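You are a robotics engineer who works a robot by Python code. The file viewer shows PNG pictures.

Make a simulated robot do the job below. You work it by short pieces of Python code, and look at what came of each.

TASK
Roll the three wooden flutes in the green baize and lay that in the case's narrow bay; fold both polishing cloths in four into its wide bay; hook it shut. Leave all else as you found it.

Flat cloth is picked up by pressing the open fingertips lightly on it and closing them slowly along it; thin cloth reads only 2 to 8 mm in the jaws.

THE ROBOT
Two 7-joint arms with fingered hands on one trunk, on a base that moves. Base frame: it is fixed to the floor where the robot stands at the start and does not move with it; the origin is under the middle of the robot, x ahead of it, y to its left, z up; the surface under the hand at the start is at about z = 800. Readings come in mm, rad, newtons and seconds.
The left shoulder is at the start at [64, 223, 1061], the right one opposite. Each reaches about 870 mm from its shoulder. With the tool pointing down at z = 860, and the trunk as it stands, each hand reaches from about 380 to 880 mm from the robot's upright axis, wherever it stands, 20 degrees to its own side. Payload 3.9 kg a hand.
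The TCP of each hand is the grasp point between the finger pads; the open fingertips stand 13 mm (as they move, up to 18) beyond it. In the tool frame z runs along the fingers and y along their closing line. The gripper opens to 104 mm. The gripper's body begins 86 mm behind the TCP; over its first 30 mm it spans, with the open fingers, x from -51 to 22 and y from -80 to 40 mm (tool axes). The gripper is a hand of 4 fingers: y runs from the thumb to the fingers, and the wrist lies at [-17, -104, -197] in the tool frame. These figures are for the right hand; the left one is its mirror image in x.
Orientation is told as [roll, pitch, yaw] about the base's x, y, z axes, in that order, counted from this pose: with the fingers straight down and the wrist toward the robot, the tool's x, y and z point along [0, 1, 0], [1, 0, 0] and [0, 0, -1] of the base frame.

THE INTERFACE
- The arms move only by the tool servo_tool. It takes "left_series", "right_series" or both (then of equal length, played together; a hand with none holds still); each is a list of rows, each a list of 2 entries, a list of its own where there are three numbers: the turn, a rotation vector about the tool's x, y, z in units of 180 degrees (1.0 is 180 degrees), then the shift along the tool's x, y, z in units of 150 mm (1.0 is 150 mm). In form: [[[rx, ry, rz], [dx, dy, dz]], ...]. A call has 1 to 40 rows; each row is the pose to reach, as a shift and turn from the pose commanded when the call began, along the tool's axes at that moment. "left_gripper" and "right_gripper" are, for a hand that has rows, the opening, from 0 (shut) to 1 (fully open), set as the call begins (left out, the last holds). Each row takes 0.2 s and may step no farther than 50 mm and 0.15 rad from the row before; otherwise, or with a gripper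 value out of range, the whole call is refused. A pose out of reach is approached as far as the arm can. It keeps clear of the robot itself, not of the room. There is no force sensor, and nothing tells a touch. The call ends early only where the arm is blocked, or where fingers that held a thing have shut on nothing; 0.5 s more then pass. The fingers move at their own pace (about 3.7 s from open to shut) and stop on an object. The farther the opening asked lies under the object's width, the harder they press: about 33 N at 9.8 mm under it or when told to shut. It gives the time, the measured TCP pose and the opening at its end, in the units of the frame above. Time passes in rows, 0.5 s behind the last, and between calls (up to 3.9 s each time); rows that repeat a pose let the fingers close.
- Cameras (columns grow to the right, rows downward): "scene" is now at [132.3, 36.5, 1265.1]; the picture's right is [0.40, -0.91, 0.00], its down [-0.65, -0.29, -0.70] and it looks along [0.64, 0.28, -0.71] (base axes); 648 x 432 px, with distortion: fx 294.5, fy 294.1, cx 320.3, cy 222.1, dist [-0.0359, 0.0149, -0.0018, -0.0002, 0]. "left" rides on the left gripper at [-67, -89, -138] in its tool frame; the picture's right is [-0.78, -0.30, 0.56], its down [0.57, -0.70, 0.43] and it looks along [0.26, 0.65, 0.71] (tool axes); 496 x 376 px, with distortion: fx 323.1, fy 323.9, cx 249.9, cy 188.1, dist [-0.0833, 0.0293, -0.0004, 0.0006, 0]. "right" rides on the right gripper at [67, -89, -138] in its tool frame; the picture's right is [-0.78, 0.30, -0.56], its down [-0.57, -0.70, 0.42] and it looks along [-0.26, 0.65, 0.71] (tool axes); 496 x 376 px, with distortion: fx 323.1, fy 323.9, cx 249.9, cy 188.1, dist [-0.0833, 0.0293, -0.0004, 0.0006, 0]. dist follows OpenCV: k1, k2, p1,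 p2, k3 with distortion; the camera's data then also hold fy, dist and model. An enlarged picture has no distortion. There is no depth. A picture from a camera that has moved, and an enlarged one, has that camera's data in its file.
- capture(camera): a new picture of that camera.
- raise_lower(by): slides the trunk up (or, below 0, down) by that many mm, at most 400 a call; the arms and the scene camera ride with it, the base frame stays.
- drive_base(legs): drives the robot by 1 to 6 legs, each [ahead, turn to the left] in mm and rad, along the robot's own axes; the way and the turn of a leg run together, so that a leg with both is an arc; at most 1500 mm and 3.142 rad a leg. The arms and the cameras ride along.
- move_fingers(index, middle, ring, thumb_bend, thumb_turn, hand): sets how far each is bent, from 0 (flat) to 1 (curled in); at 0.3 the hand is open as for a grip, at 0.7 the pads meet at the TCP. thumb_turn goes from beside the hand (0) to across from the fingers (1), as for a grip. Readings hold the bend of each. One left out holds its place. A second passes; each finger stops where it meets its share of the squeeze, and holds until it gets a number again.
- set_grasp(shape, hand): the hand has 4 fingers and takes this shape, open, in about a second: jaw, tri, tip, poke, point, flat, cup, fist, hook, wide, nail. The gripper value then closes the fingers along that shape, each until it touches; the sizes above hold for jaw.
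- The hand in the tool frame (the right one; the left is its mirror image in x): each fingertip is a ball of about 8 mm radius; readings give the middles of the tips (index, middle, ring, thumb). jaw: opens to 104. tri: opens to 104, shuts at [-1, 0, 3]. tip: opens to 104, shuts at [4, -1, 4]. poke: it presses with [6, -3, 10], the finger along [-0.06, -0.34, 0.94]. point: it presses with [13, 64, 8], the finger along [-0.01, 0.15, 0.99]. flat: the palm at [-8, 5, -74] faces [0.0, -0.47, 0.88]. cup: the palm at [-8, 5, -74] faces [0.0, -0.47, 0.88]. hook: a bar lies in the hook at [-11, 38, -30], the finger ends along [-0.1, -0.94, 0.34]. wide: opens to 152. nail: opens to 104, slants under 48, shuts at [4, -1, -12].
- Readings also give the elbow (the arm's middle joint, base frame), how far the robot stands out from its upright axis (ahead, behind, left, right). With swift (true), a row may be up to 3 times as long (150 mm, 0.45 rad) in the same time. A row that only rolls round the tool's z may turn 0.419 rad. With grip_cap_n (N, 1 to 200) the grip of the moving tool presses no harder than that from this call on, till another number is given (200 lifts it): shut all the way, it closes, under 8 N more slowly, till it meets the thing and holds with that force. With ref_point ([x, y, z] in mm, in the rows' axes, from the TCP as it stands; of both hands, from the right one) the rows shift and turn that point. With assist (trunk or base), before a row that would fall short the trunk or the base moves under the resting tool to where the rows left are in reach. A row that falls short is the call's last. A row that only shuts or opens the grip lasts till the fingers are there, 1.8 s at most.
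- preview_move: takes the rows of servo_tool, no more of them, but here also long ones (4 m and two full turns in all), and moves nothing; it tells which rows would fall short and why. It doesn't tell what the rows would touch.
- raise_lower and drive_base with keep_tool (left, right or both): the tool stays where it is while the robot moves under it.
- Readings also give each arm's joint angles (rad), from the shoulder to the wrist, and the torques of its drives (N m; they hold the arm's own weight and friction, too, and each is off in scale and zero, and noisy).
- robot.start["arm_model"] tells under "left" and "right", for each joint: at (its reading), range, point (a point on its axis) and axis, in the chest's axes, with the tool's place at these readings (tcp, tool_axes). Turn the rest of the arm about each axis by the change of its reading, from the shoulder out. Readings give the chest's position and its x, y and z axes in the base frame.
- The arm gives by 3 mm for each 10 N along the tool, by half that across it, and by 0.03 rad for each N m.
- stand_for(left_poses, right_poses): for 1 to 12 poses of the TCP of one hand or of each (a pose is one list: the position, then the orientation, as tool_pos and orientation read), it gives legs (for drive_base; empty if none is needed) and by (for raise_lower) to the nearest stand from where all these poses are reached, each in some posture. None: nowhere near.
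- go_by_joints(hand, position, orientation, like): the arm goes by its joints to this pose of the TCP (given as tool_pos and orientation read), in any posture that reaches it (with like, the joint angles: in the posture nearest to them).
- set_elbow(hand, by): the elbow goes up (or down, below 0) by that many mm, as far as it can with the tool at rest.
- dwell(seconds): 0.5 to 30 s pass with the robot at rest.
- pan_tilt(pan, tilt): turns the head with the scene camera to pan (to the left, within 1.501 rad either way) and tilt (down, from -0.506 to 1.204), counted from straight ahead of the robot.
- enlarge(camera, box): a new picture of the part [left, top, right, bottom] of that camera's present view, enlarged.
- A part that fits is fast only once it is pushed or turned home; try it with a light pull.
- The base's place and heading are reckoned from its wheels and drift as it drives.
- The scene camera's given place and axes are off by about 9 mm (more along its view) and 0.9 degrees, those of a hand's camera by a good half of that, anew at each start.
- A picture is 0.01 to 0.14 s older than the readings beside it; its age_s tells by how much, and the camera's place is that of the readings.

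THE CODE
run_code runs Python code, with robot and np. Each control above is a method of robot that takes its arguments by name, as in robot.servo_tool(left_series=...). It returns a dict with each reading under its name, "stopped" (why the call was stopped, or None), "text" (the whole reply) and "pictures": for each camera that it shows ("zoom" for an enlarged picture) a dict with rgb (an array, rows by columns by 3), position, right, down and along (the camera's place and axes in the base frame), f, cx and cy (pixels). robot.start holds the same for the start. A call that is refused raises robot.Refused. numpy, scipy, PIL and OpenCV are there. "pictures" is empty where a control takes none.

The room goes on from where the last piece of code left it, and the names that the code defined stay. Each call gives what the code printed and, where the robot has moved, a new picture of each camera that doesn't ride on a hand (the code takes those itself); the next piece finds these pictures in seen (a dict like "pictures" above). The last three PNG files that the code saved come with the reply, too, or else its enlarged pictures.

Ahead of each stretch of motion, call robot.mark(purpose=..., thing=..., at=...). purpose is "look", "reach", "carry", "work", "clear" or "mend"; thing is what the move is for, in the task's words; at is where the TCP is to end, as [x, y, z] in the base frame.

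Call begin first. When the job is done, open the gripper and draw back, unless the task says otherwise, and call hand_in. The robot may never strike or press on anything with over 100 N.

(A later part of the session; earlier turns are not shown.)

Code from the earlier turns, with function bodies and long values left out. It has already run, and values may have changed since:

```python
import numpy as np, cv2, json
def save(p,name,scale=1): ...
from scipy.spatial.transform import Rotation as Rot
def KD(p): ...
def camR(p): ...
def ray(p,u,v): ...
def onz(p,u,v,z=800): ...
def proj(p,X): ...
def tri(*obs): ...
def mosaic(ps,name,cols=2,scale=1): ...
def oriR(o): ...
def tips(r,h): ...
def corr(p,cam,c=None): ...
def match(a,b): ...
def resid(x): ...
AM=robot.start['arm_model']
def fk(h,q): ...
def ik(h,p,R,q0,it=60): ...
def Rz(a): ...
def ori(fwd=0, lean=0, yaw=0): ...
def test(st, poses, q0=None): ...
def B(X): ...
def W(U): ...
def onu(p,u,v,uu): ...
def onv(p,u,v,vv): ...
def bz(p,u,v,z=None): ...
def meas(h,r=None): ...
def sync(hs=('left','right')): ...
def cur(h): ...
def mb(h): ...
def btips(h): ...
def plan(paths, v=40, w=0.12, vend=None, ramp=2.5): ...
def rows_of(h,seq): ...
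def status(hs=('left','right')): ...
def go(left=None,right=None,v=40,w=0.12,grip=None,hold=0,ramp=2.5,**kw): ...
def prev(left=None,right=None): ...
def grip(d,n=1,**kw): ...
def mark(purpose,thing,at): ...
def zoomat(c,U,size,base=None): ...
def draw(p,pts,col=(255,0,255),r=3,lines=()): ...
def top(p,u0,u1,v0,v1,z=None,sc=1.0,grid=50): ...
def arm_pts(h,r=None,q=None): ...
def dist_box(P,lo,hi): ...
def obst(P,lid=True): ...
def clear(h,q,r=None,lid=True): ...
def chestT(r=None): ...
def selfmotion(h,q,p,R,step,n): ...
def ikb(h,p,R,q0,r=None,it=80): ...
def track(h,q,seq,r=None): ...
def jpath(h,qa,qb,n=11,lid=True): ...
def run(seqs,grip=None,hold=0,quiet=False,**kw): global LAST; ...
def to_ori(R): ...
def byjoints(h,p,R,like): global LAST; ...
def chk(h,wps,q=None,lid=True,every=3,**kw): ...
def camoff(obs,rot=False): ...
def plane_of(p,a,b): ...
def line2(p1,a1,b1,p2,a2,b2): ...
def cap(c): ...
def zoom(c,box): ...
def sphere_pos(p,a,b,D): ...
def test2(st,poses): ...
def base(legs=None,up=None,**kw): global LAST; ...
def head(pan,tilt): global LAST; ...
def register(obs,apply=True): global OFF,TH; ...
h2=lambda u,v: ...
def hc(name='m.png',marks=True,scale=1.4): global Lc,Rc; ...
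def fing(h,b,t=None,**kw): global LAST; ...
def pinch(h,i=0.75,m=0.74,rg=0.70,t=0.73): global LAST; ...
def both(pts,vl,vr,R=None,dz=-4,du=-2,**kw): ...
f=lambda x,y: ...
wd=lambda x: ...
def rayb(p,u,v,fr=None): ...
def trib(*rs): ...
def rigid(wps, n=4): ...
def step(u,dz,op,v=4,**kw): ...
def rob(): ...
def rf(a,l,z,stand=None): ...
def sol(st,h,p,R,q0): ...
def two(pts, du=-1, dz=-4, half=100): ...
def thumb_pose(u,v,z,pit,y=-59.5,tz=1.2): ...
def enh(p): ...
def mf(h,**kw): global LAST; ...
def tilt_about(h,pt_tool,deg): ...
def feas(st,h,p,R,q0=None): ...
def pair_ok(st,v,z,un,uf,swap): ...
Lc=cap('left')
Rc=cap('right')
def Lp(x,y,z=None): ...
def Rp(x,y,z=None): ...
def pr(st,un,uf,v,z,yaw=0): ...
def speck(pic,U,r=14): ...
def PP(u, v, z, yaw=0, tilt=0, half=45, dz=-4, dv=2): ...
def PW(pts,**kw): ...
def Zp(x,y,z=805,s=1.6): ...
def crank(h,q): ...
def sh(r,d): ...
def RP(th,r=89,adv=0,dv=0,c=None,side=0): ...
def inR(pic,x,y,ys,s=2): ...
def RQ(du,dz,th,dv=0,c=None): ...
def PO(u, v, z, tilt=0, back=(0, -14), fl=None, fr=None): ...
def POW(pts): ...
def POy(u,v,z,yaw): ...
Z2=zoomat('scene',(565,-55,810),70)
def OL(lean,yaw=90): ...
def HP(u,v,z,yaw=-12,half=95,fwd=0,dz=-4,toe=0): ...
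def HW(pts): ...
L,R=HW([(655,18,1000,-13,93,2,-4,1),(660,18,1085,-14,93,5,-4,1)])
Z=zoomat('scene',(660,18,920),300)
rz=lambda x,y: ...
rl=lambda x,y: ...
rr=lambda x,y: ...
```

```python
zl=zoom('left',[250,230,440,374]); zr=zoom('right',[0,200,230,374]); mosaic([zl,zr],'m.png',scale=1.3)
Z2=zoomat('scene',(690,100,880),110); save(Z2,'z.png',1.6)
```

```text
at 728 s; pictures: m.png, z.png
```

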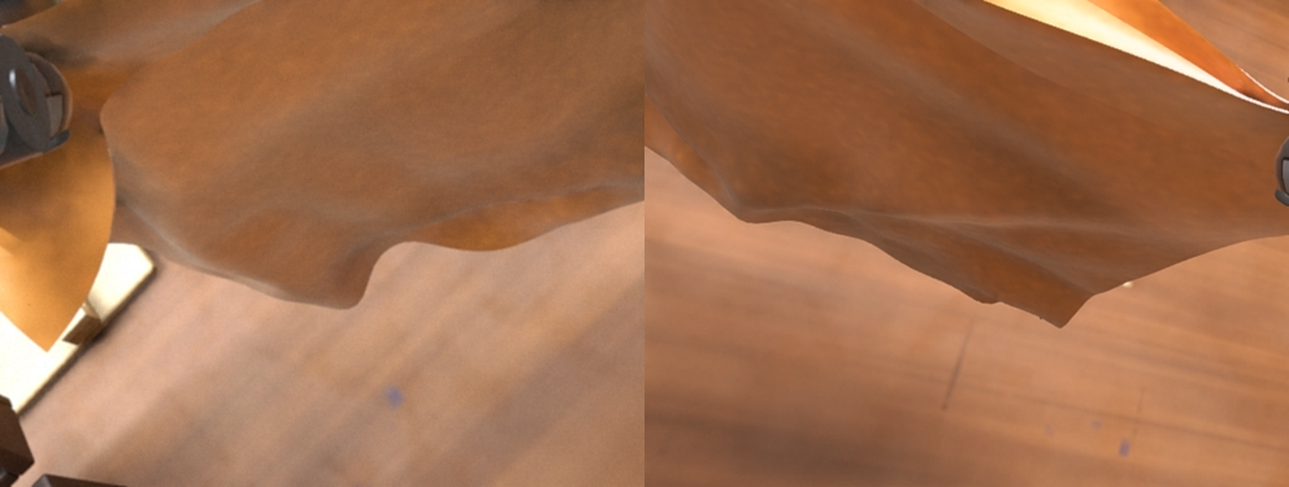

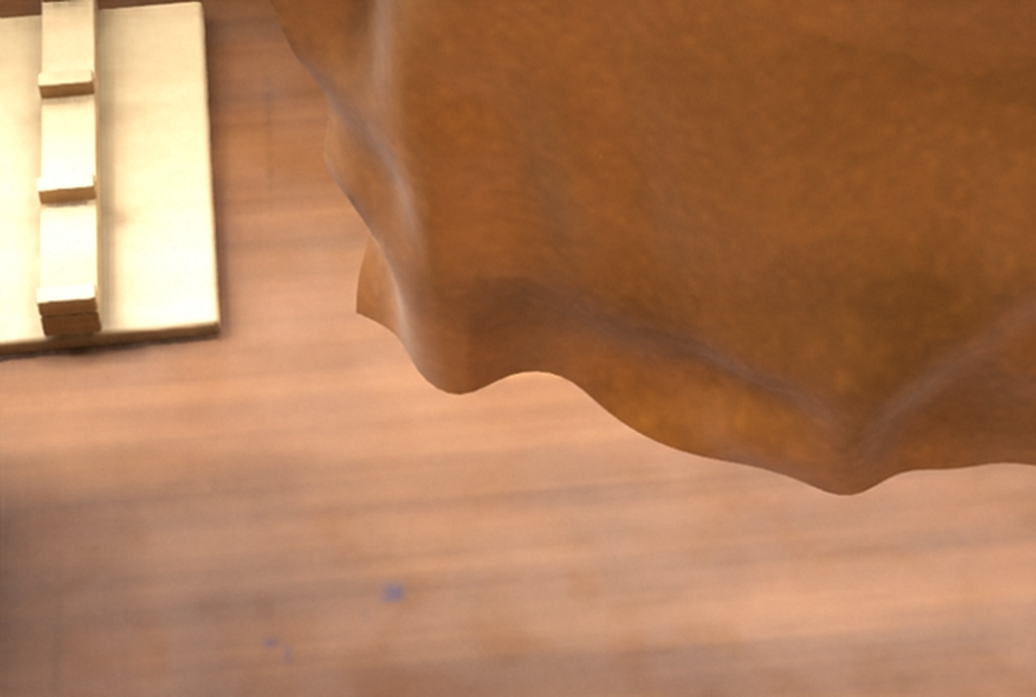

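```python
rg={h:np.array(AM[h]['range']) for h in AM}
q0={'left':np.array([0.62,0.91,-0.97,2.04,0.45,-1.18,1.04]),'right':np.array([0.66,0.74,-1.05,1.92,0.33,-1.24,1.16])}
def trackto(h,p0,R0_,p1,R1,q,n=12):
    rv=Rot.from_matrix(R0_.T@R1).as_rotvec()
    for t in np.linspace(0,1,n+1):
        q,ep,er,mg,pts=ikb(h,np.array(p0)*(1-t)+np.array(p1)*t,R0_@Rot.from_rotvec(rv*t).as_matrix(),q)
    return q,ep,er,mg
for (u,v,yaw) in [(660,120,-14),(660,90,-14),(640,90,-14),(620,120,-14),(620,90,-14),(620,90,0),(600,110,0),(660,60,0)]:
    l,r=PP(u,v,816,yaw)
    o=[]
    for h,(p,R),p0 in (('left',l,(655,104,836)),('right',r,(621,-67,830))):
        q,ep,er,mg=trackto(h,p0,ori(0,0,-14),p,R,q0[h])
        print((u,v,yaw),h[0],np.round(q,2).tolist(),'%.1f %.3f mg %.2f'%(ep,er,mg),clear(h,q))
```

```text
(660, 120, -14) l [0.85, 0.75, -0.8, 1.4, 1.64, -1.23, -1.01] 0.0 0.000 mg 0.78 {'case': 90, 'bench': 127, 'wall': 166, 'lid': -8}
(660, 120, -14) r [1.0, 0.42, -1.13, 1.55, 1.32, -0.99, -0.42] 0.0 0.000 mg 0.82 {'case': 171, 'bench': 123, 'wall': 299, 'lid': 184}
(660, 90, -14) l [0.89, 0.69, -0.82, 1.36, 1.61, -1.22, -0.98] 0.0 0.000 mg 0.79 {'case': 108, 'bench': 127, 'wall': 166, 'lid': 21}
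(660, 90, -14) r [0.97, 0.48, -1.09, 1.58, 1.35, -1.01, -0.47] 0.0 0.000 mg 0.88 {'case': 197, 'bench': 123, 'wall': 299, 'lid': 209}
(640, 90, -14) l [0.85, 0.73, -0.84, 1.47, 1.6, -1.19, -0.92] 0.0 0.000 mg 0.82 {'case': 108, 'bench': 127, 'wall': 186, 'lid': 28}
(640, 90, -14) r [0.95, 0.53, -1.11, 1.68, 1.32, -0.99, -0.42] 0.0 0.000 mg 0.83 {'case': 197, 'bench': 123, 'wall': 319, 'lid': 220}
(620, 120, -14) l [0.78, 0.84, -0.82, 1.61, 1.62, -1.17, -0.9] 0.0 0.000 mg 0.83 {'case': 90, 'bench': 127, 'wall': 206, 'lid': 17}
(620, 120, -14) r [0.95, 0.5, -1.16, 1.74, 1.24, -0.97, -0.31] 0.0 0.000 mg 0.78 {'case': 171, 'bench': 123, 'wall': 339, 'lid': 209}
(620, 90, -14) l [0.82, 0.78, -0.85, 1.57, 1.59, -1.16, -0.86] 0.0 0.000 mg 0.85 {'case': 108, 'bench': 127, 'wall': 206, 'lid': 38}
(620, 90, -14) r [0.92, 0.57, -1.13, 1.77, 1.28, -0.98, -0.36] 0.0 0.000 mg 0.74 {'case': 197, 'bench': 123, 'wall': 339, 'lid': 232}
(620, 90, 0) l [0.76, 0.86, -0.86, 1.71, 1.45, -1.02, -0.57] 0.0 0.000 mg 0.80 {'case': 97, 'bench': 127, 'wall': 229, 'lid': 43}
(620, 90, 0) r [0.95, 0.54, -1.09, 1.68, 1.49, -1.09, -0.71] 0.0 0.000 mg 0.84 {'case': 205, 'bench': 123, 'wall': 319, 'lid': 229}
(600, 110, 0) l [0.69, 0.94, -0.85, 1.82, 1.45, -1.0, -0.55] 0.0 0.000 mg 0.69 {'case': 86, 'bench': 127, 'wall': 249, 'lid': 53}
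(600, 110, 0) r [0.95, 0.55, -1.12, 1.75, 1.44, -1.06, -0.63] 0.0 0.000 mg 0.76 {'case': 187, 'bench': 123, 'wall': 339, 'lid': 226}
(660, 60, 0) l [0.86, 0.71, -0.85, 1.47, 1.46, -1.07, -0.65] 0.0 0.000 mg 0.94 {'case': 116, 'bench': 127, 'wall': 189, 'lid': 40}
(660, 60, 0) r [0.98, 0.5, -1.02, 1.49, 1.56, -1.16, -0.86] 0.0 0.000 mg 0.85 {'case': 232, 'bench': 123, 'wall': 280, 'lid': 235}
at 728 s; pictures: none, as the robot has not moved
```

```python
yw=-8
def al(s,z,fwd,half=99,v0=-40):  # s along cloth axis
    return (s,v0+(s-600)*np.tan(np.radians(yw)),z,yw,half,fwd,-4,0)
P1=[al(590,1070,0,97,-15),al(535,1048,-5)]
P2=[al(580,1018,0),al(635,990,4),al(695,958,8),al(748,925,8)]
L,R=HW(P1+P2)
ql=chk('left',L,every=2,v=25); qr=chk('right',R,every=2,v=25)
P3=[al(735,905,0),al(700,890,-10),al(660,868,-18),al(635,845,-25)]
L3,R3=HW(P3)
for h,wp,q in (('left',L3,ql),('right',R3,qr)):
    for p,Rr in wp:
        q,ep,er,mg,_=ikb(h,p,Rr,q); print(h[0],p.round(0),np.round(q,2).tolist(),'%.1f mg %.2f'%(ep,mg),clear(h,q))
```

```text
0 [ 673.4  105.1 1084.2] [1.0, 0.93, -0.68, 2.15, 0.82, -1.7, 1.13] mg 0.31 el [ 480.4  450.4 1108.3] {'case': 209, 'bench': 266, 'wall': 318, 'lid': 184}
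2 [ 632.7   91.5 1077.2] [1.03, 0.87, -0.71, 2.22, 0.82, -1.84, 1.29] mg 0.16 el [ 486.7  434.  1104.5] {'case': 205, 'bench': 262, 'wall': 355, 'lid': 223}
4 [ 587.7   78.3 1065.9] [1.03, 0.81, -0.74, 2.29, 0.86, -1.96, 1.41] mg 0.05 el [ 490.7  417.4 1096.4] {'case': 197, 'bench': 254, 'wall': 392, 'lid': 236}
6 [ 549.6   66.4 1045.5] [1.02, 0.75, -0.78, 2.35, 0.89, -2.02, 1.51] mg -0.02 el [ 490.9  403.7 1083.4] {'case': 184, 'bench': 241, 'wall': 421, 'lid': 233}
8 [ 590.    61.3 1020.1] [0.99, 0.79, -0.87, 2.28, 0.73, -1.87, 1.45] mg 0.13 el [ 486.3  415.7 1080.6] {'case': 182, 'bench': 239, 'wall': 392, 'lid': 238}
10 [632.5  55.4 998.1] [0.99, 0.8, -0.93, 2.16, 0.62, -1.74, 1.4] mg 0.27 el [ 484.5  418.5 1078. ] {'case': 179, 'bench': 236, 'wall': 358, 'lid': 231}
12 [675.2  49.4 976.3] [0.98, 0.79, -0.99, 2.04, 0.53, -1.6, 1.37] mg 0.41 el [ 484.1  415.8 1074.3] {'case': 175, 'bench': 232, 'wall': 324, 'lid': 204}
14 [717.1  43.5 953.1] [0.99, 0.76, -1.03, 1.88, 0.47, -1.47, 1.34] mg 0.54 el [ 485.5  406.5 1070.4] {'case': 171, 'bench': 228, 'wall': 287, 'lid': 179}
16 [753.8  38.4 930.3] [1.01, 0.71, -1.06, 1.72, 0.46, -1.36, 1.3] mg 0.65 el [ 488.4  391.9 1067.7] {'case': 167, 'bench': 222, 'wall': 250, 'lid': 160}
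17 [761.8  37.2 925. ] [1.01, 0.69, -1.07, 1.68, 0.46, -1.33, 1.3] mg 0.67 el [ 489.   388.1 1067. ] {'case': 165, 'bench': 217, 'wall': 242, 'lid': 157}
0 [ 630.   -77.8 1079.7] [1.04, 0.8, -0.72, 2.09, 0.76, -1.72, 1.11] mg 0.29 el [ 308.7 -301.8 1097.7] {'case': 419, 'bench': 264, 'wall': 370, 'lid': 362}
2 [ 595.1 -100.4 1071.4] [0.94, 0.9, -0.62, 2.2, 0.86, -1.72, 1.05] mg 0.29 el [ 277.5 -324.8 1090.1] {'case': 438, 'bench': 266, 'wall': 397, 'lid': 400}
4 [ 553.1 -117.7 1059.6] [0.83, 0.98, -0.52, 2.32, 0.95, -1.75, 1.04] mg 0.20 el [ 245.5 -342.3 1083.2] {'case': 450, 'bench': 271, 'wall': 429, 'lid': 434}
6 [ 526.1 -130.9 1037.3] [0.71, 1.04, -0.46, 2.39, 0.98, -1.74, 1.03] mg 0.12 el [ 215.6 -353.1 1074.1] {'case': 448, 'bench': 277, 'wall': 450, 'lid': 456}
8 [ 566.6 -135.3 1013.8] [0.7, 1.01, -0.57, 2.3, 0.81, -1.6, 1.0] mg 0.21 el [ 219.9 -347.6 1064.2] {'case': 423, 'bench': 266, 'wall': 421, 'lid': 437}
10 [ 608.2 -141.1  992.5] [0.72, 0.96, -0.65, 2.18, 0.7, -1.49, 0.96] mg 0.34 el [ 230.9 -338.8 1055.8] {'case': 406, 'bench': 251, 'wall': 388, 'lid': 420}
12 [ 649.8 -147.   971.1] [0.74, 0.9, -0.71, 2.04, 0.6, -1.36, 0.94] mg 0.48 el [ 243.3 -327.9 1047. ] {'case': 390, 'bench': 233, 'wall': 355, 'lid': 403}
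14 [ 690.7 -152.7  948.5] [0.78, 0.83, -0.77, 1.87, 0.54, -1.25, 0.91] mg 0.65 el [ 261.  -313.5 1040.9] {'case': 377, 'bench': 217, 'wall': 318, 'lid': 380}
16 [ 726.4 -157.7  926.2] [0.83, 0.75, -0.81, 1.69, 0.53, -1.17, 0.87] mg 0.82 el [ 280.9 -296.9 1038.7] {'case': 368, 'bench': 206, 'wall': 282, 'lid': 362}
17 [ 734.2 -158.8  921. ] [0.84, 0.73, -0.82, 1.65, 0.53, -1.15, 0.86] mg 0.86 el [ 285.5 -292.8 1038.4] {'case': 366, 'bench': 204, 'wall': 274, 'lid': 358}
l [749.  39. 905.] [1.17, 0.77, -1.26, 1.67, 0.72, -1.27, 1.37] 0.0 mg 0.73 {'case': 188, 'bench': 216, 'wall': 235, 'lid': 154}
l [714.  44. 890.] [1.28, 0.81, -1.37, 1.7, 0.98, -1.26, 1.38] 0.0 mg 0.74 {'case': 205, 'bench': 211, 'wall': 242, 'lid': 156}
l [674.  50. 868.] [1.3, 0.83, -1.42, 1.75, 1.12, -1.27, 1.39] 0.0 mg 0.74 {'case': 203, 'bench': 193, 'wall': 259, 'lid': 161}
l [649.  53. 845.] [1.29, 0.81, -1.44, 1.73, 1.23, -1.28, 1.36] 0.0 mg 0.73 {'case': 192, 'bench': 171, 'wall': 264, 'lid': 160}
r [ 721. -157.  901.] [1.0, 0.83, -1.03, 1.62, 0.77, -1.13, 0.93] 0.0 mg 0.88 {'case': 370, 'bench': 212, 'wall': 267, 'lid': 359}
r [ 686. -152.  886.] [1.13, 0.91, -1.2, 1.66, 1.01, -1.16, 0.95] 0.0 mg 0.85 {'case': 375, 'bench': 207, 'wall': 274, 'lid': 363}
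r [ 646. -146.  864.] [1.17, 0.95, -1.29, 1.71, 1.15, -1.19, 0.96] 0.0 mg 0.80 {'case': 370, 'bench': 189, 'wall': 292, 'lid': 367}
r [ 621. -143.  841.] [1.18, 0.94, -1.34, 1.69, 1.25, -1.22, 0.93] 0.0 mg 0.79 {'case': 362, 'bench': 167, 'wall': 296, 'lid': 365}
at 728 s; pictures: none, as the robot has not moved
```

```python
P1=[al(610,1072,7,96,-15),al(562,1048,8,98)]
P2=[al(600,1020,8),al(650,994,8),al(705,964,8),al(755,934,8)]
L,R=HW(P1+P2)
ql=chk('left',L,every=3,v=22); qr=chk('right',R,every=3,v=22)
mark('work','orange polishing cloth',L[-1][0])
go(left=L[:2],right=R[:2],v=20,hold=2)
hc('m.png'); S=cap('scene'); Z=zoomat('scene',(570,-40,920),330); save(Z,'z.png',1.6)
```

```text
0 [ 675.1  104.  1084.3] [1.0, 0.93, -0.68, 2.15, 0.8, -1.69, 1.13] mg 0.32 el [ 480.4  450.3 1108. ] {'case': 209, 'bench': 266, 'wall': 319, 'lid': 184}
3 [ 622.4   78.3 1071.7] [1.03, 0.85, -0.79, 2.27, 0.69, -1.86, 1.37] mg 0.15 el [ 487.8  427.5 1099.1] {'case': 200, 'bench': 257, 'wall': 379, 'lid': 239}
6 [ 579.8   61.  1041.4] [1.01, 0.8, -0.91, 2.37, 0.59, -1.91, 1.49] mg 0.10 el [ 487.   416.2 1083.2] {'case': 184, 'bench': 241, 'wall': 424, 'lid': 237}
9 [ 634.8   55.2 1008.5] [0.98, 0.81, -0.95, 2.2, 0.53, -1.73, 1.42] mg 0.28 el [ 483.6  421.8 1078.7] {'case': 180, 'bench': 237, 'wall': 369, 'lid': 239}
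12 [691.5  47.1 979.1] [0.99, 0.78, -1.0, 1.99, 0.5, -1.56, 1.36] mg 0.44 el [ 485.6  412.8 1075.8] {'case': 177, 'bench': 234, 'wall': 312, 'lid': 197}
15 [747.   39.3 947.4] [1.02, 0.72, -1.04, 1.76, 0.48, -1.4, 1.3] mg 0.61 el [ 489.6  394.4 1072.4] {'case': 173, 'bench': 230, 'wall': 257, 'lid': 164}
17 [768.8  36.3 934. ] [1.03, 0.69, -1.06, 1.66, 0.48, -1.33, 1.28] mg 0.67 el [ 491.4  384.4 1071. ] {'case': 171, 'bench': 226, 'wall': 235, 'lid': 155}
0 [ 632.4  -78.8 1079.9] [1.04, 0.81, -0.72, 2.09, 0.75, -1.71, 1.11] mg 0.30 el [ 307.5 -302.7 1097.2] {'case': 417, 'bench': 264, 'wall': 369, 'lid': 363}
3 [ 589.2 -115.2 1065.4] [0.84, 0.97, -0.6, 2.29, 0.77, -1.62, 1.04] mg 0.22 el [ 248.1 -340.6 1082.3] {'case': 431, 'bench': 269, 'wall': 417, 'lid': 421}
6 [ 556.  -134.4 1034.5] [0.64, 1.08, -0.53, 2.42, 0.71, -1.54, 1.05] mg 0.09 el [ 197.4 -358.1 1069.4] {'case': 423, 'bench': 282, 'wall': 452, 'lid': 454}
9 [ 610.1 -141.5 1003.1] [0.7, 0.99, -0.65, 2.22, 0.63, -1.43, 1.0] mg 0.29 el [ 221.8 -344.4 1058.8] {'case': 403, 'bench': 256, 'wall': 398, 'lid': 425}
12 [ 665.6 -149.2  974.3] [0.77, 0.89, -0.74, 1.99, 0.59, -1.32, 0.94] mg 0.52 el [ 250.2 -326.3 1051.5] {'case': 390, 'bench': 234, 'wall': 343, 'lid': 397}
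15 [ 719.9 -156.8  943.1] [0.85, 0.78, -0.81, 1.73, 0.56, -1.2, 0.88] mg 0.78 el [ 279.6 -303.2 1047.1] {'case': 377, 'bench': 217, 'wall': 288, 'lid': 366}
17 [ 741.2 -159.8  930. ] [0.88, 0.73, -0.83, 1.62, 0.56, -1.14, 0.86] mg 0.86 el [ 291.9 -292.2 1046.3] {'case': 372, 'bench': 212, 'wall': 267, 'lid': 356}
stopped: None {} t 730.1 chest 1160.3
l tcp [ 575.7   62.2 1047.6] dev [ 0.  -0.2 -0.4] rot dev 0.004 w 1.5 elbow [ 487.7  412.8 1081. ] q [1.0, 0.78, -0.88, 2.37, 0.6, -1.94, 1.48]
r tcp [ 548.3 -131.7 1044.7] dev [-0.   0.   0.7] rot dev 0.005 w 0.0 elbow [ 199.4 -356.9 1069.9] q [0.65, 1.07, -0.5, 2.44, 0.74, -1.58, 1.05]
at 733 s; pictures: scene, m.png, z.png
```

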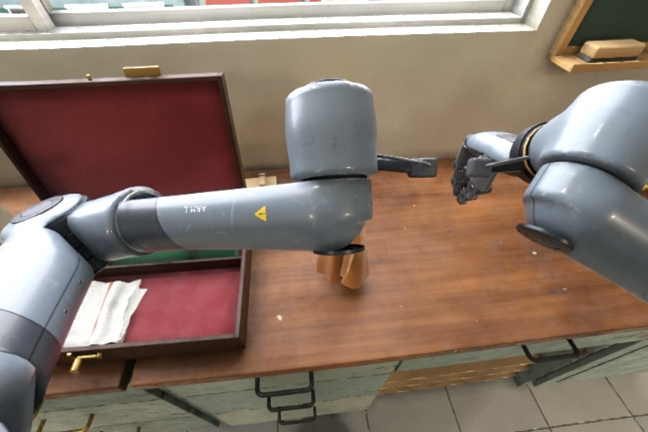

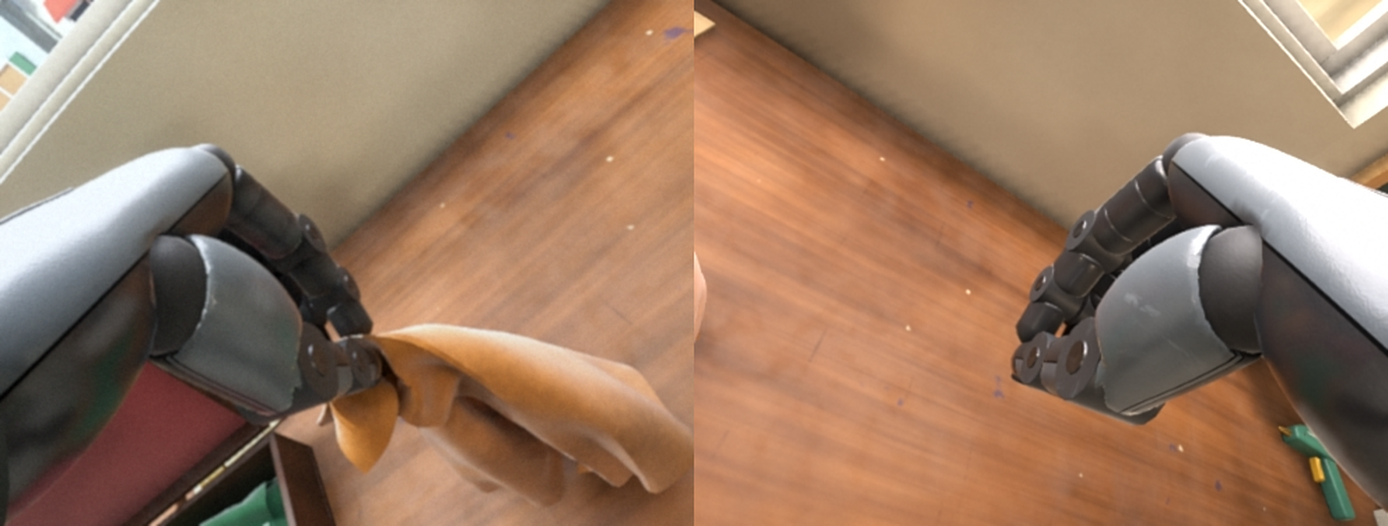

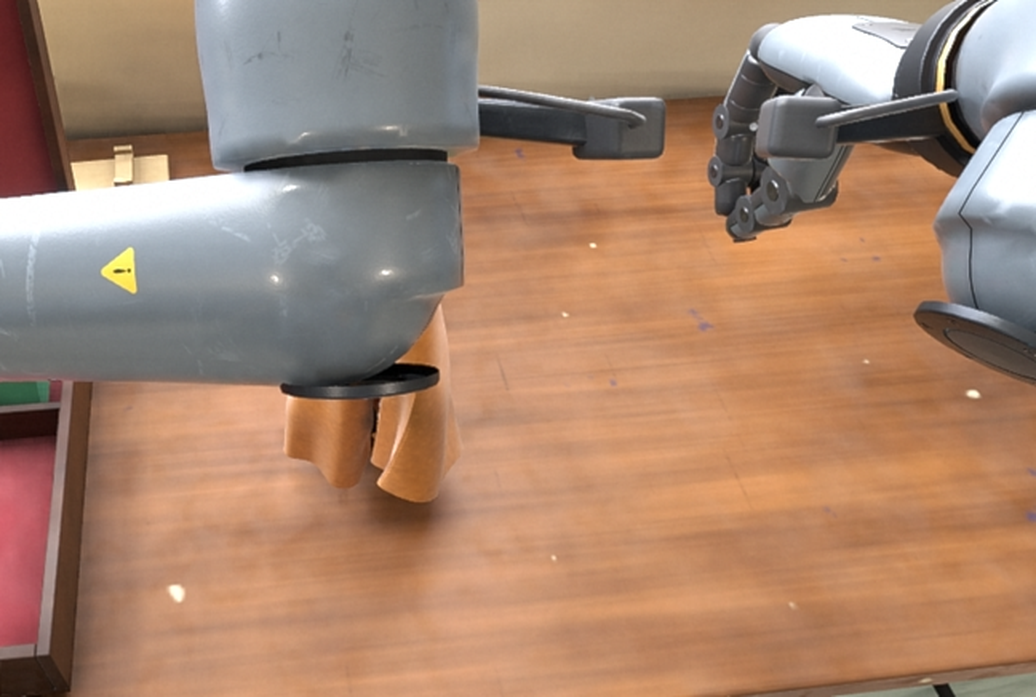

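```python
zl=zoom('left',[220,200,452,376]); save(zl,'m.png',2.2)
Z=zoomat('scene',(575,55,860),120); save(Z,'z.png',1.6)
```

```text
at 735 s; pictures: m.png, z.png
```

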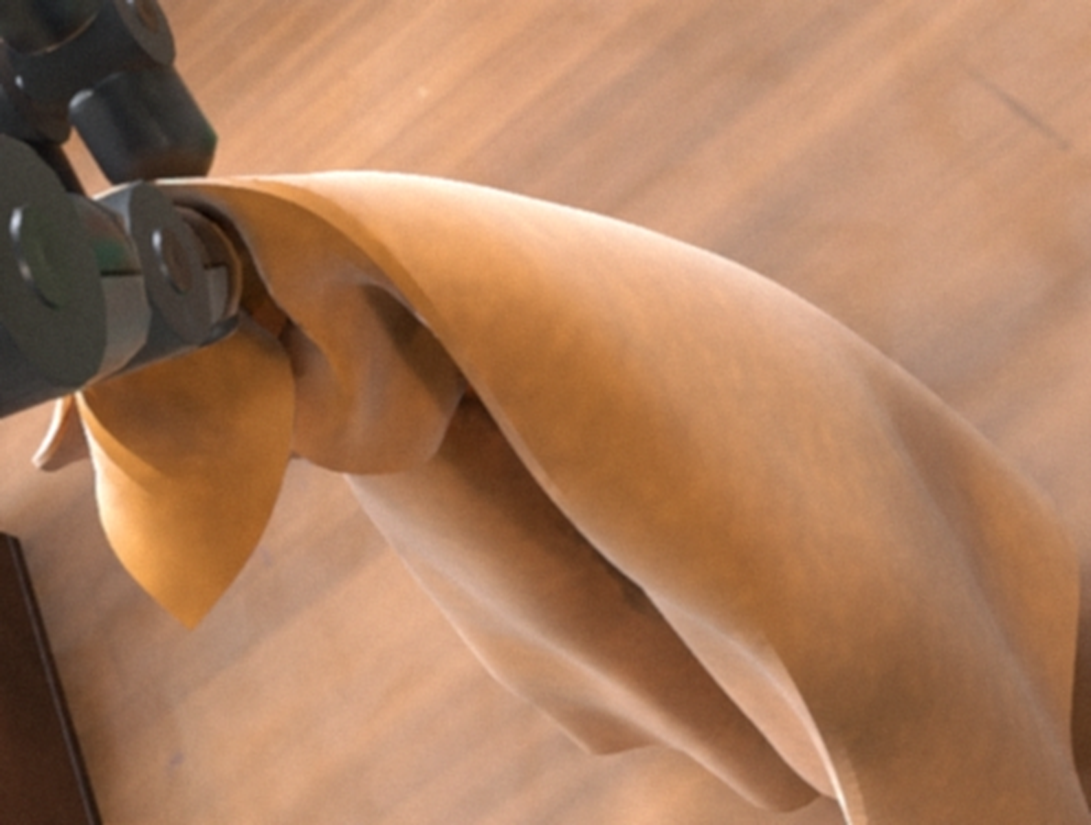

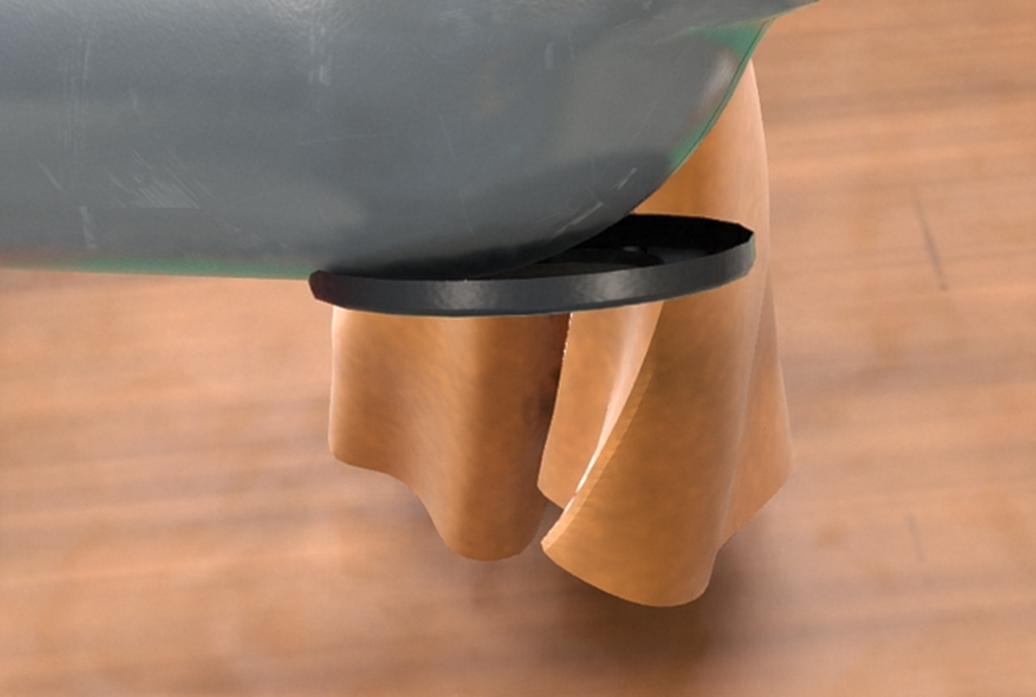

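```python
zl=zoom('left',[326,247,496,376]); save(zl,'m.png',2.2)
rs=lambda x,y: rayb(Z,x/1.6,y/1.6)
for nm,(x,y) in dict(corner=(542,545),lobe=(680,605),right=(793,465),c2=(538,487),lobe2=(490,560),left=(330,455),hem=(660,303)).items():
    o,d=rs(x,y); print(nm,[ (z,(o+d*(z-o[2])/d[2]).round(0)[:2].tolist(),(proj(zl,W(o+d*(z-o[2])/d[2]))[0]*2.2).round(0).tolist()) for z in (800,830,860,890)])
```

```text
corner [(800, [555.0, 49.0], [540.0, 655.0]), (830, [538.0, 53.0], [546.0, 743.0]), (860, [521.0, 57.0], [554.0, 853.0]), (890, [504.0, 61.0], [563.0, 996.0])]
lobe [(800, [535.0, 18.0], [808.0, 663.0]), (830, [519.0, 24.0], [829.0, 759.0]), (860, [503.0, 29.0], [856.0, 879.0]), (890, [487.0, 35.0], [891.0, 1035.0])]
right [(800, [571.0, -18.0], [810.0, 321.0]), (830, [553.0, -10.0], [830.0, 392.0]), (860, [535.0, -3.0], [854.0, 480.0]), (890, [518.0, 5.0], [886.0, 593.0])]
c2 [(800, [572.0, 48.0], [476.0, 555.0]), (830, [554.0, 52.0], [478.0, 635.0]), (860, [536.0, 56.0], [481.0, 734.0]), (890, [518.0, 60.0], [485.0, 861.0])]
lobe2 [(800, [552.0, 63.0], [484.0, 719.0]), (830, [535.0, 66.0], [487.0, 811.0]), (860, [519.0, 69.0], [491.0, 926.0]), (890, [502.0, 72.0], [496.0, 1073.0])]
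left [(800, [587.0, 99.0], [180.0, 647.0]), (830, [568.0, 101.0], [168.0, 726.0]), (860, [549.0, 102.0], [154.0, 824.0]), (890, [531.0, 103.0], [135.0, 948.0])]
hem [(800, [624.0, 7.0], [457.0, 165.0]), (830, [604.0, 13.0], [458.0, 219.0]), (860, [583.0, 19.0], [460.0, 285.0]), (890, [562.0, 25.0], [462.0, 370.0])]
at 735 s; pictures: m.png
```

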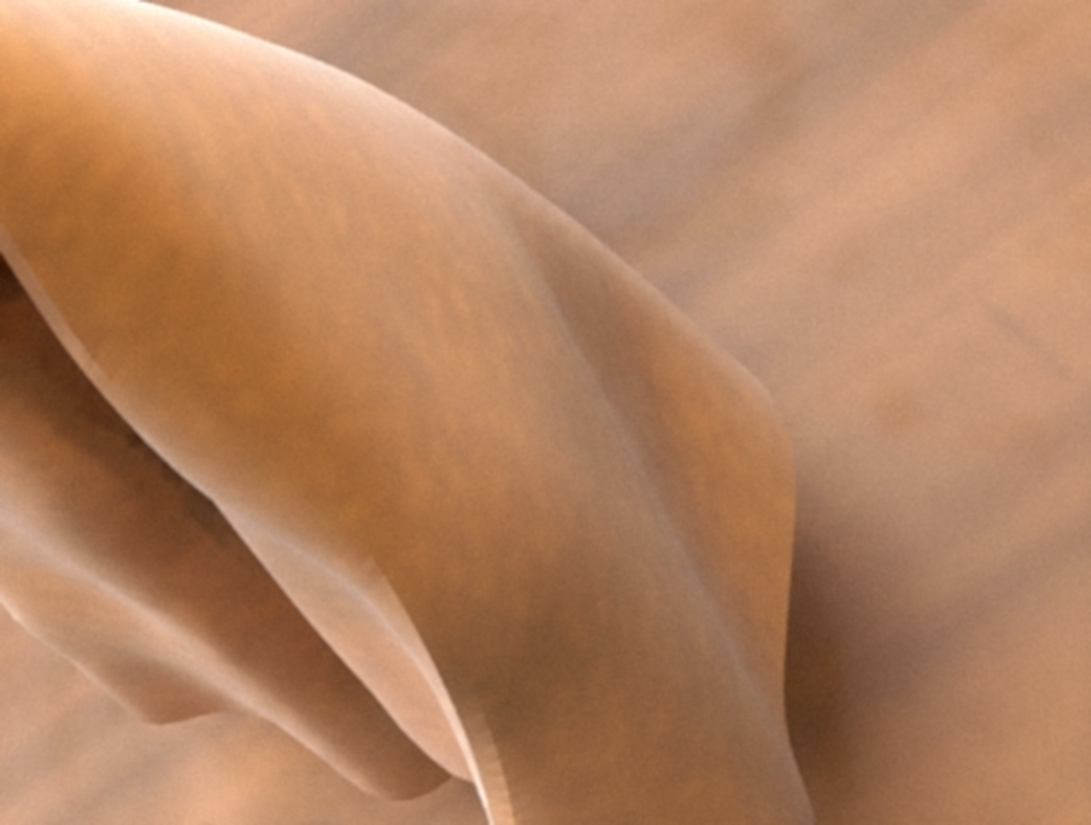

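```python
L=[((630,80,1090),ori(8,0,-8)),((685,95,1115),ori(10,0,-8))]
R=[((580,-120,1000),ori(5,20,-8)),((620,-75,935),ori(0,50,-8))]
ql=chk('left',L,every=2,v=22); qr=chk('right',R,every=2,v=22)
mark('mend','orange polishing cloth',R[-1][0])
go(left=L,right=R,v=22,grip={'right':45},hold=3)
hc('m.png'); S=cap('scene'); Z=zoomat('scene',(670,80,960),200); save(Z,'z.png',1.6)
```

```text
0 [ 581.5   64.4 1053.6] [1.01, 0.79, -0.86, 2.37, 0.61, -1.93, 1.46] mg 0.07 el [ 487.8  414.8 1084.4] {'case': 185, 'bench': 242, 'wall': 422, 'lid': 237}
2 [ 609.5   73.7 1076.7] [1.03, 0.82, -0.79, 2.3, 0.67, -1.9, 1.39] mg 0.11 el [ 489.5  420.6 1096.5] {'case': 198, 'bench': 255, 'wall': 394, 'lid': 237}
4 [ 644.    84.1 1097.7] [1.06, 0.85, -0.73, 2.21, 0.72, -1.85, 1.3] mg 0.16 el [ 490.8  425.8 1108.5] {'case': 210, 'bench': 267, 'wall': 360, 'lid': 234}
6 [ 677.3   93.  1112.3] [1.08, 0.88, -0.71, 2.13, 0.72, -1.78, 1.23] mg 0.23 el [ 491.1  430.1 1117.1] {'case': 218, 'bench': 275, 'wall': 330, 'lid': 210}
7 [ 685.   95. 1115.] [1.08, 0.88, -0.71, 2.11, 0.72, -1.76, 1.21] mg 0.25 el [ 491.1  430.9 1118.7] {'case': 220, 'bench': 277, 'wall': 323, 'lid': 204}
0 [ 552.9 -130.9 1038. ] [0.61, 1.06, -0.48, 2.43, 0.75, -1.53, 1.05] mg 0.08 el [ 193.7 -356.8 1062.8] {'case': 430, 'bench': 279, 'wall': 455, 'lid': 460}
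2 [ 572.4 -124.  1011.2] [0.49, 1.01, -0.42, 2.34, 0.81, -1.34, 1.03] mg 0.17 el [ 177.2 -349.2 1035.3] {'case': 433, 'bench': 261, 'wall': 435, 'lid': 464}
4 [ 592.  -111.3  981.6] [0.39, 0.92, -0.38, 2.24, 0.89, -1.15, 0.98] mg 0.27 el [ 166.1 -334.7 1005.5] {'case': 432, 'bench': 234, 'wall': 414, 'lid': 464}
6 [610.1 -90.6 952.4] [0.33, 0.81, -0.38, 2.12, 0.99, -0.99, 0.93] mg 0.39 el [ 162.2 -314.2  977.1] {'case': 422, 'bench': 201, 'wall': 394, 'lid': 456}
8 [620. -75. 935.] [0.31, 0.74, -0.38, 2.05, 1.06, -0.9, 0.9] mg 0.46 el [ 162.2 -299.5  961.1] {'case': 412, 'bench': 178, 'wall': 383, 'lid': 447}
stopped: None {} t 737.2 chest 1159.6
l tcp [ 685.4   95.2 1115.1] dev [0.4 0.2 0.1] rot dev 0.007 w 1.5 elbow [ 489.4  440.2 1133. ] q [1.12, 0.94, -0.76, 2.12, 0.76, -1.72, 1.25]
r tcp [620.1 -75.  935.2] dev [0.1 0.  0.2] rot dev 0.004 w 44.4 elbow [ 163.2 -301.2  963.1] q [0.32, 0.75, -0.39, 2.05, 1.07, -0.9, 0.9]
at 739 s; pictures: scene, m.png, z.png
```

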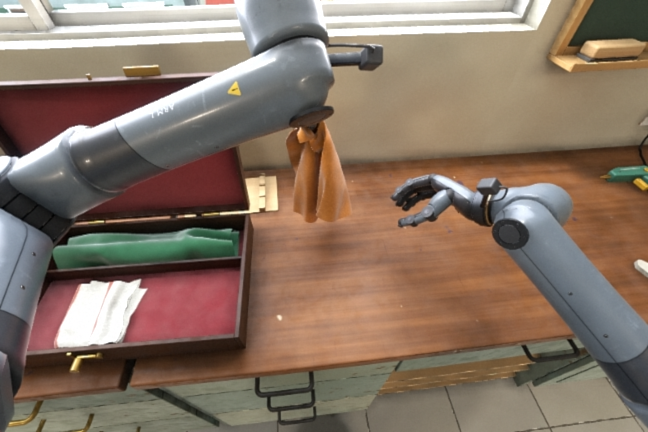

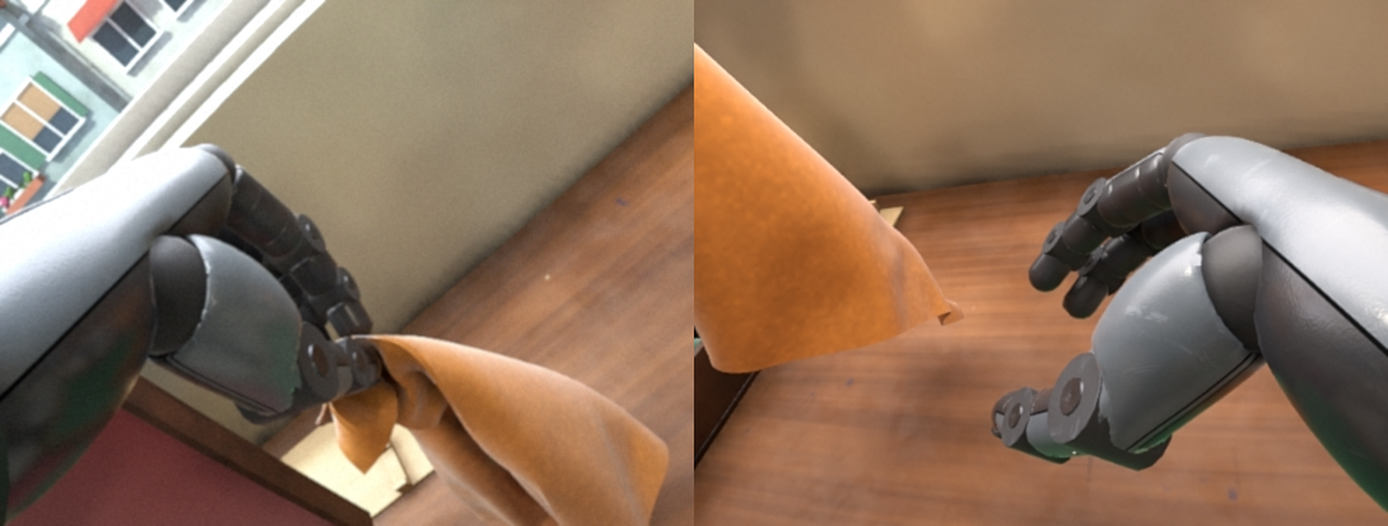

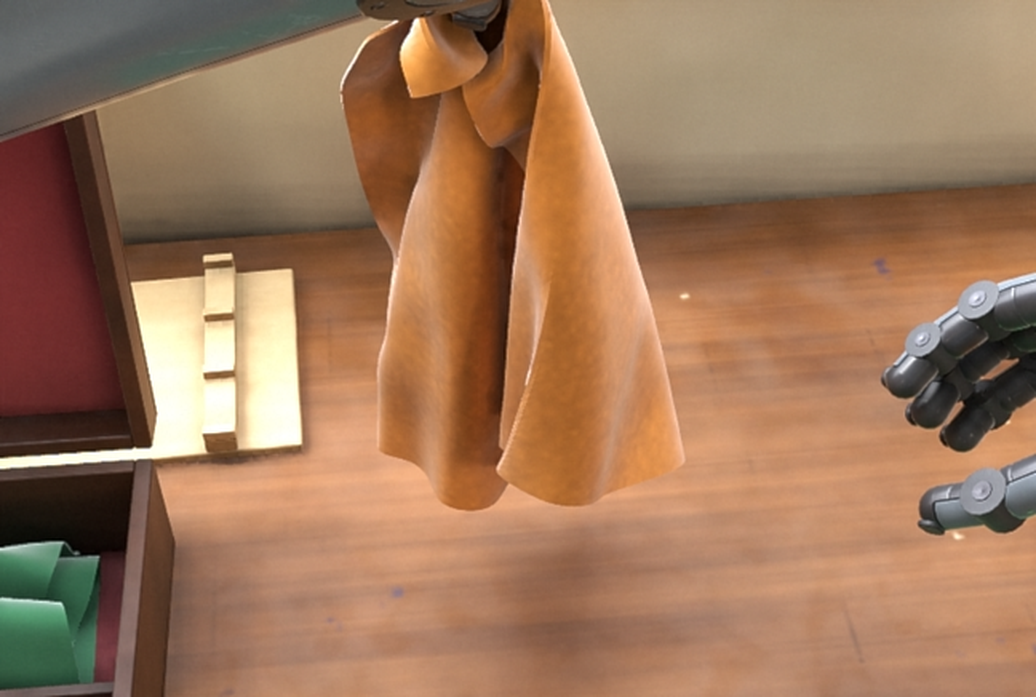

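```python
Rc=cap('right'); Lc=cap('left')
zr=zoom('right',[0,130,230,304]); save(zr,'m.png',2.2)
Z=zoomat('scene',(670,70,900),110); save(Z,'z.png',1.6)
```

```text
at 739 s; pictures: m.png, z.png
```

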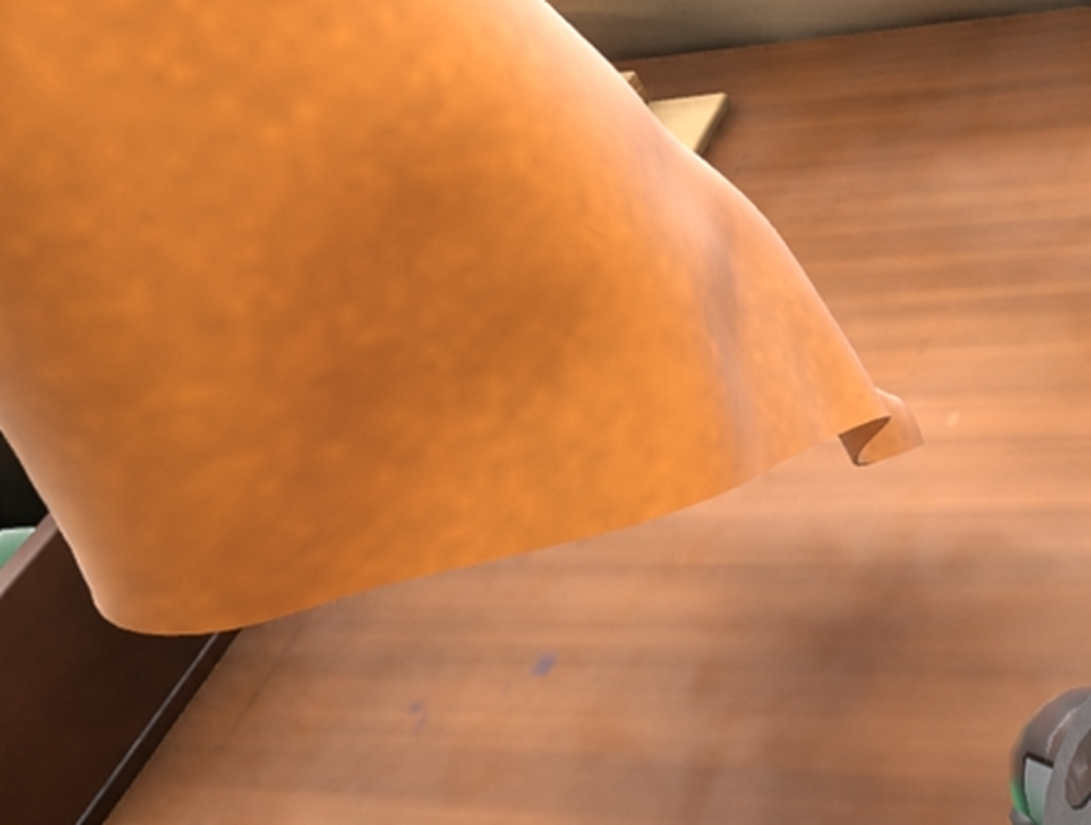

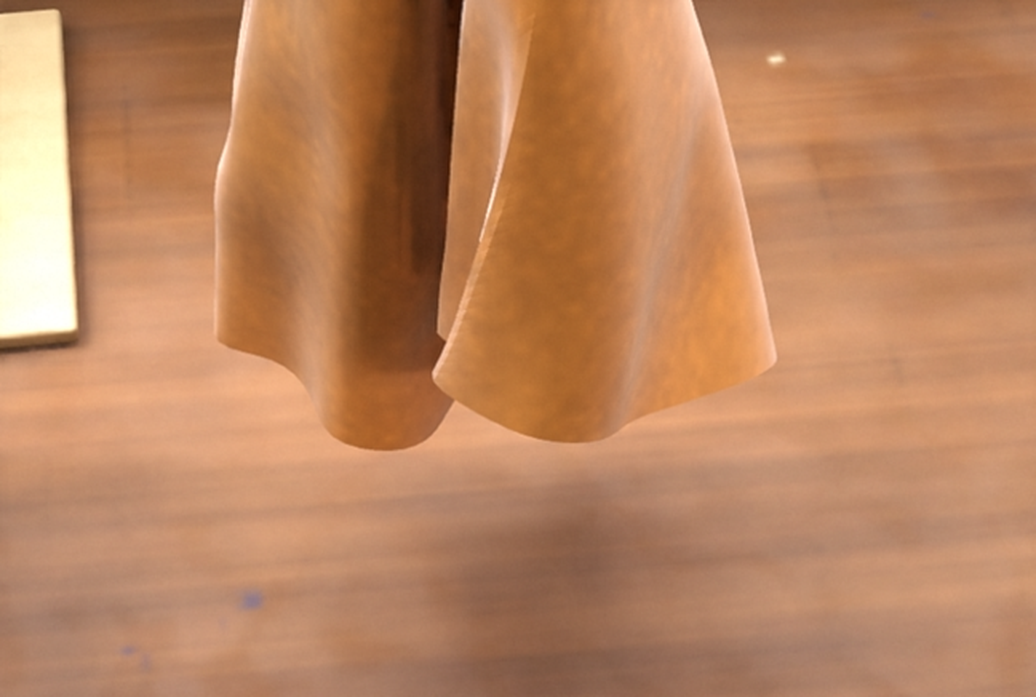

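```python
rs=lambda x,y: rayb(Z,x/1.6,y/1.6); r2=lambda x,y: rayb(zr,x/2.2,y/2.2)
P0=mb('left')[0]
for nm,a,b in (('right lobe',(776,360),(890,418)),('front lobe',(590,440),(170,634))):
    X,e=trib(rs(*a),r2(*b)); print(nm,X.round(0),e,np.linalg.norm(X-P0).round())
for nm,b in (('D?',(922,443)),('low lobe',(858,465))):
    o,d=r2(*b)
    for z in (880,860,840,820):
        X=o+d*(z-o[2])/d[2]; print(nm,X.round(0),np.linalg.norm(X-P0).round(),(proj(Z,W(X))[0]*1.6).round(0),(proj(Lc,W(X))[0]*1.4).round(0))
for nm,a in dict(B=(217,340),c2=(440,333),lobe=(434,378),cl=(390,450)).items():
    o,d=rs(*a); print(nm,[(o+d*(z-o[2])/d[2]).round(0).tolist() for z in (880,900,920,940)])
save(Lc,'m.png',2.2)
```

```text
right lobe [678.   7. 885.] [3.2, 3.2] 247.0
front lobe [600.  63. 944.] [2.0, 2.0] 194.0
D? [680.   3. 880.] 253.0 [788. 353.] [657. 413.]
D? [697.  16. 860.] 267.0 [717. 364.] [629. 416.]
D? [713.  29. 840.] 284.0 [650. 375.] [605. 418.]
D? [730.  43. 820.] 303.0 [589. 385.] [584. 420.]
low lobe [675.  15. 880.] 249.0 [743. 372.] [649. 430.]
low lobe [691.  29. 860.] 264.0 [668. 385.] [620. 433.]
low lobe [707.  44. 840.] 281.0 [599. 397.] [596. 436.]
low lobe [723.  58. 820.] 300.0 [534. 408.] [575. 438.]
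B [[699.0, 138.0, 880.0], [680.0, 137.0, 900.0], [661.0, 137.0, 920.0], [642.0, 136.0, 940.0]]
c2 [[696.0, 85.0, 880.0], [677.0, 86.0, 900.0], [658.0, 88.0, 920.0], [639.0, 89.0, 940.0]]
lobe [[681.0, 87.0, 880.0], [663.0, 89.0, 900.0], [644.0, 90.0, 920.0], [626.0, 92.0, 940.0]]
cl [[660.0, 100.0, 880.0], [642.0, 101.0, 900.0], [625.0, 102.0, 920.0], [607.0, 103.0, 940.0]]
at 739 s; pictures: m.png
```

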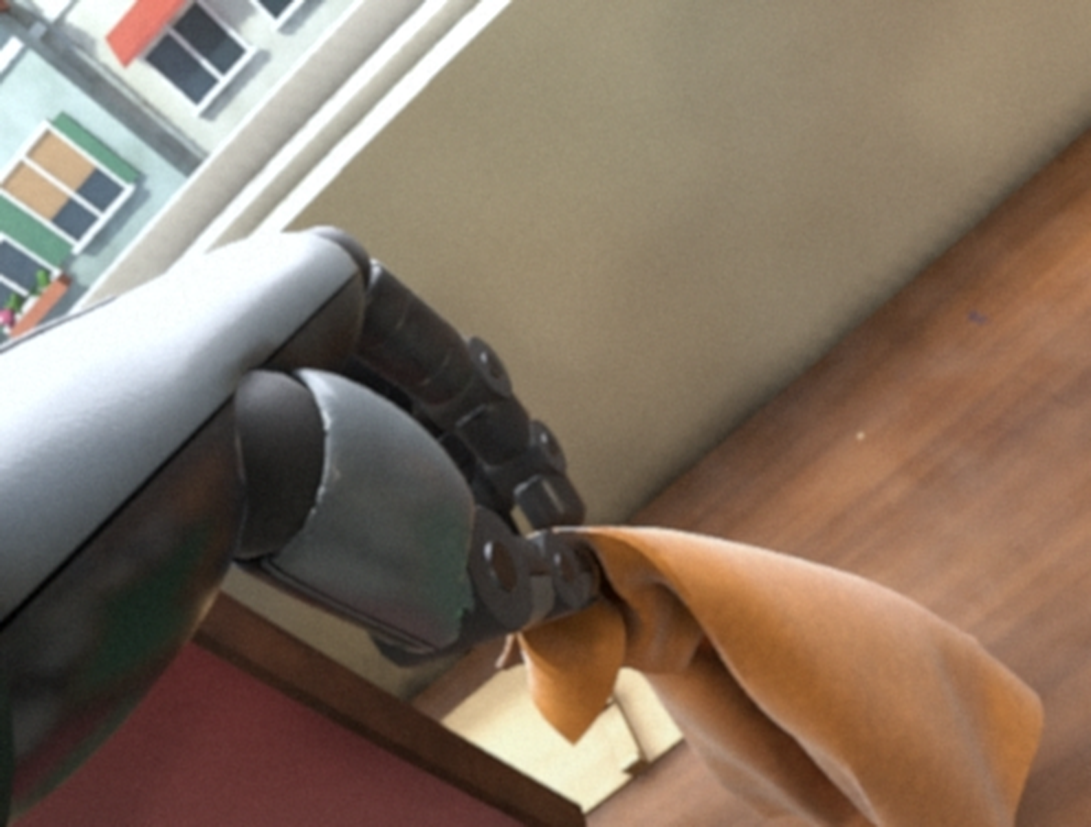

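```python
L=[((690,95,1175),ori(18,0,-55))]
R=[((630,-95,935),ori(0,55,-8))]
ql=chk('left',L,every=2,v=22,w=0.1); qr=chk('right',R,every=2,v=22)
mark('mend','orange polishing cloth',L[-1][0])
go(left=L,right=R,v=20,w=0.1,hold=4)
hc('m.png'); S=cap('scene'); Z=zoomat('scene',(680,70,1000),220); save(Z,'z.png',1.6)
```

```text
0 [ 685.2   95.  1117.9] [1.11, 0.95, -0.74, 2.13, 0.77, -1.69, 1.22] mg 0.31 el [ 488.6  443.4 1133.7] {'case': 235, 'bench': 292, 'wall': 323, 'lid': 203}
2 [ 686.3   95.  1130.7] [1.07, 1.0, -0.67, 2.15, 0.85, -1.55, 1.06] mg 0.37 el [ 480.1  461.2 1133.4] {'case': 234, 'bench': 291, 'wall': 318, 'lid': 195}
4 [ 687.5   95.  1145. ] [1.02, 1.05, -0.58, 2.14, 0.96, -1.41, 0.86] mg 0.37 el [ 471.4  476.4 1132.7] {'case': 234, 'bench': 291, 'wall': 308, 'lid': 186}
6 [ 688.7   95.  1159.3] [0.99, 1.07, -0.49, 2.11, 1.11, -1.29, 0.63] mg 0.40 el [ 465.5  485.8 1132.4] {'case': 233, 'bench': 290, 'wall': 295, 'lid': 178}
8 [ 689.8   95.  1172.1] [0.98, 1.07, -0.42, 2.06, 1.28, -1.22, 0.4] mg 0.46 el [ 463.9  488.2 1132.3] {'case': 233, 'bench': 290, 'wall': 281, 'lid': 170}
9 [ 690.   95. 1175.] [0.98, 1.07, -0.41, 2.04, 1.32, -1.22, 0.35] mg 0.47 el [ 464.1  487.8 1132.2] {'case': 233, 'bench': 290, 'wall': 277, 'lid': 169}
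0 [622.5 -80.  935. ] [0.31, 0.75, -0.37, 2.03, 1.1, -0.89, 0.87] mg 0.48 el [ 161.8 -301.4  962.2] {'case': 419, 'bench': 175, 'wall': 381, 'lid': 451}
2 [630. -95. 935.] [0.31, 0.75, -0.33, 1.97, 1.22, -0.86, 0.79] mg 0.54 el [ 161.5 -301.7  962.5] {'case': 438, 'bench': 167, 'wall': 374, 'lid': 466}
stopped: None {} t 742.3 chest 1159.7
l tcp [ 690.3   94.9 1175. ] dev [ 0.3 -0.1  0. ] rot dev 0.005 w 1.5 elbow [ 463.5  488.8 1131.8] q [0.98, 1.07, -0.41, 2.04, 1.32, -1.21, 0.35]
r tcp [630.1 -95.1 935.2] dev [ 0.1 -0.1  0.2] rot dev 0.007 w 44.4 elbow [ 161.8 -301.6  963.1] q [0.31, 0.75, -0.34, 1.97, 1.21, -0.86, 0.8]
at 744 s; pictures: scene, m.png, z.png
```

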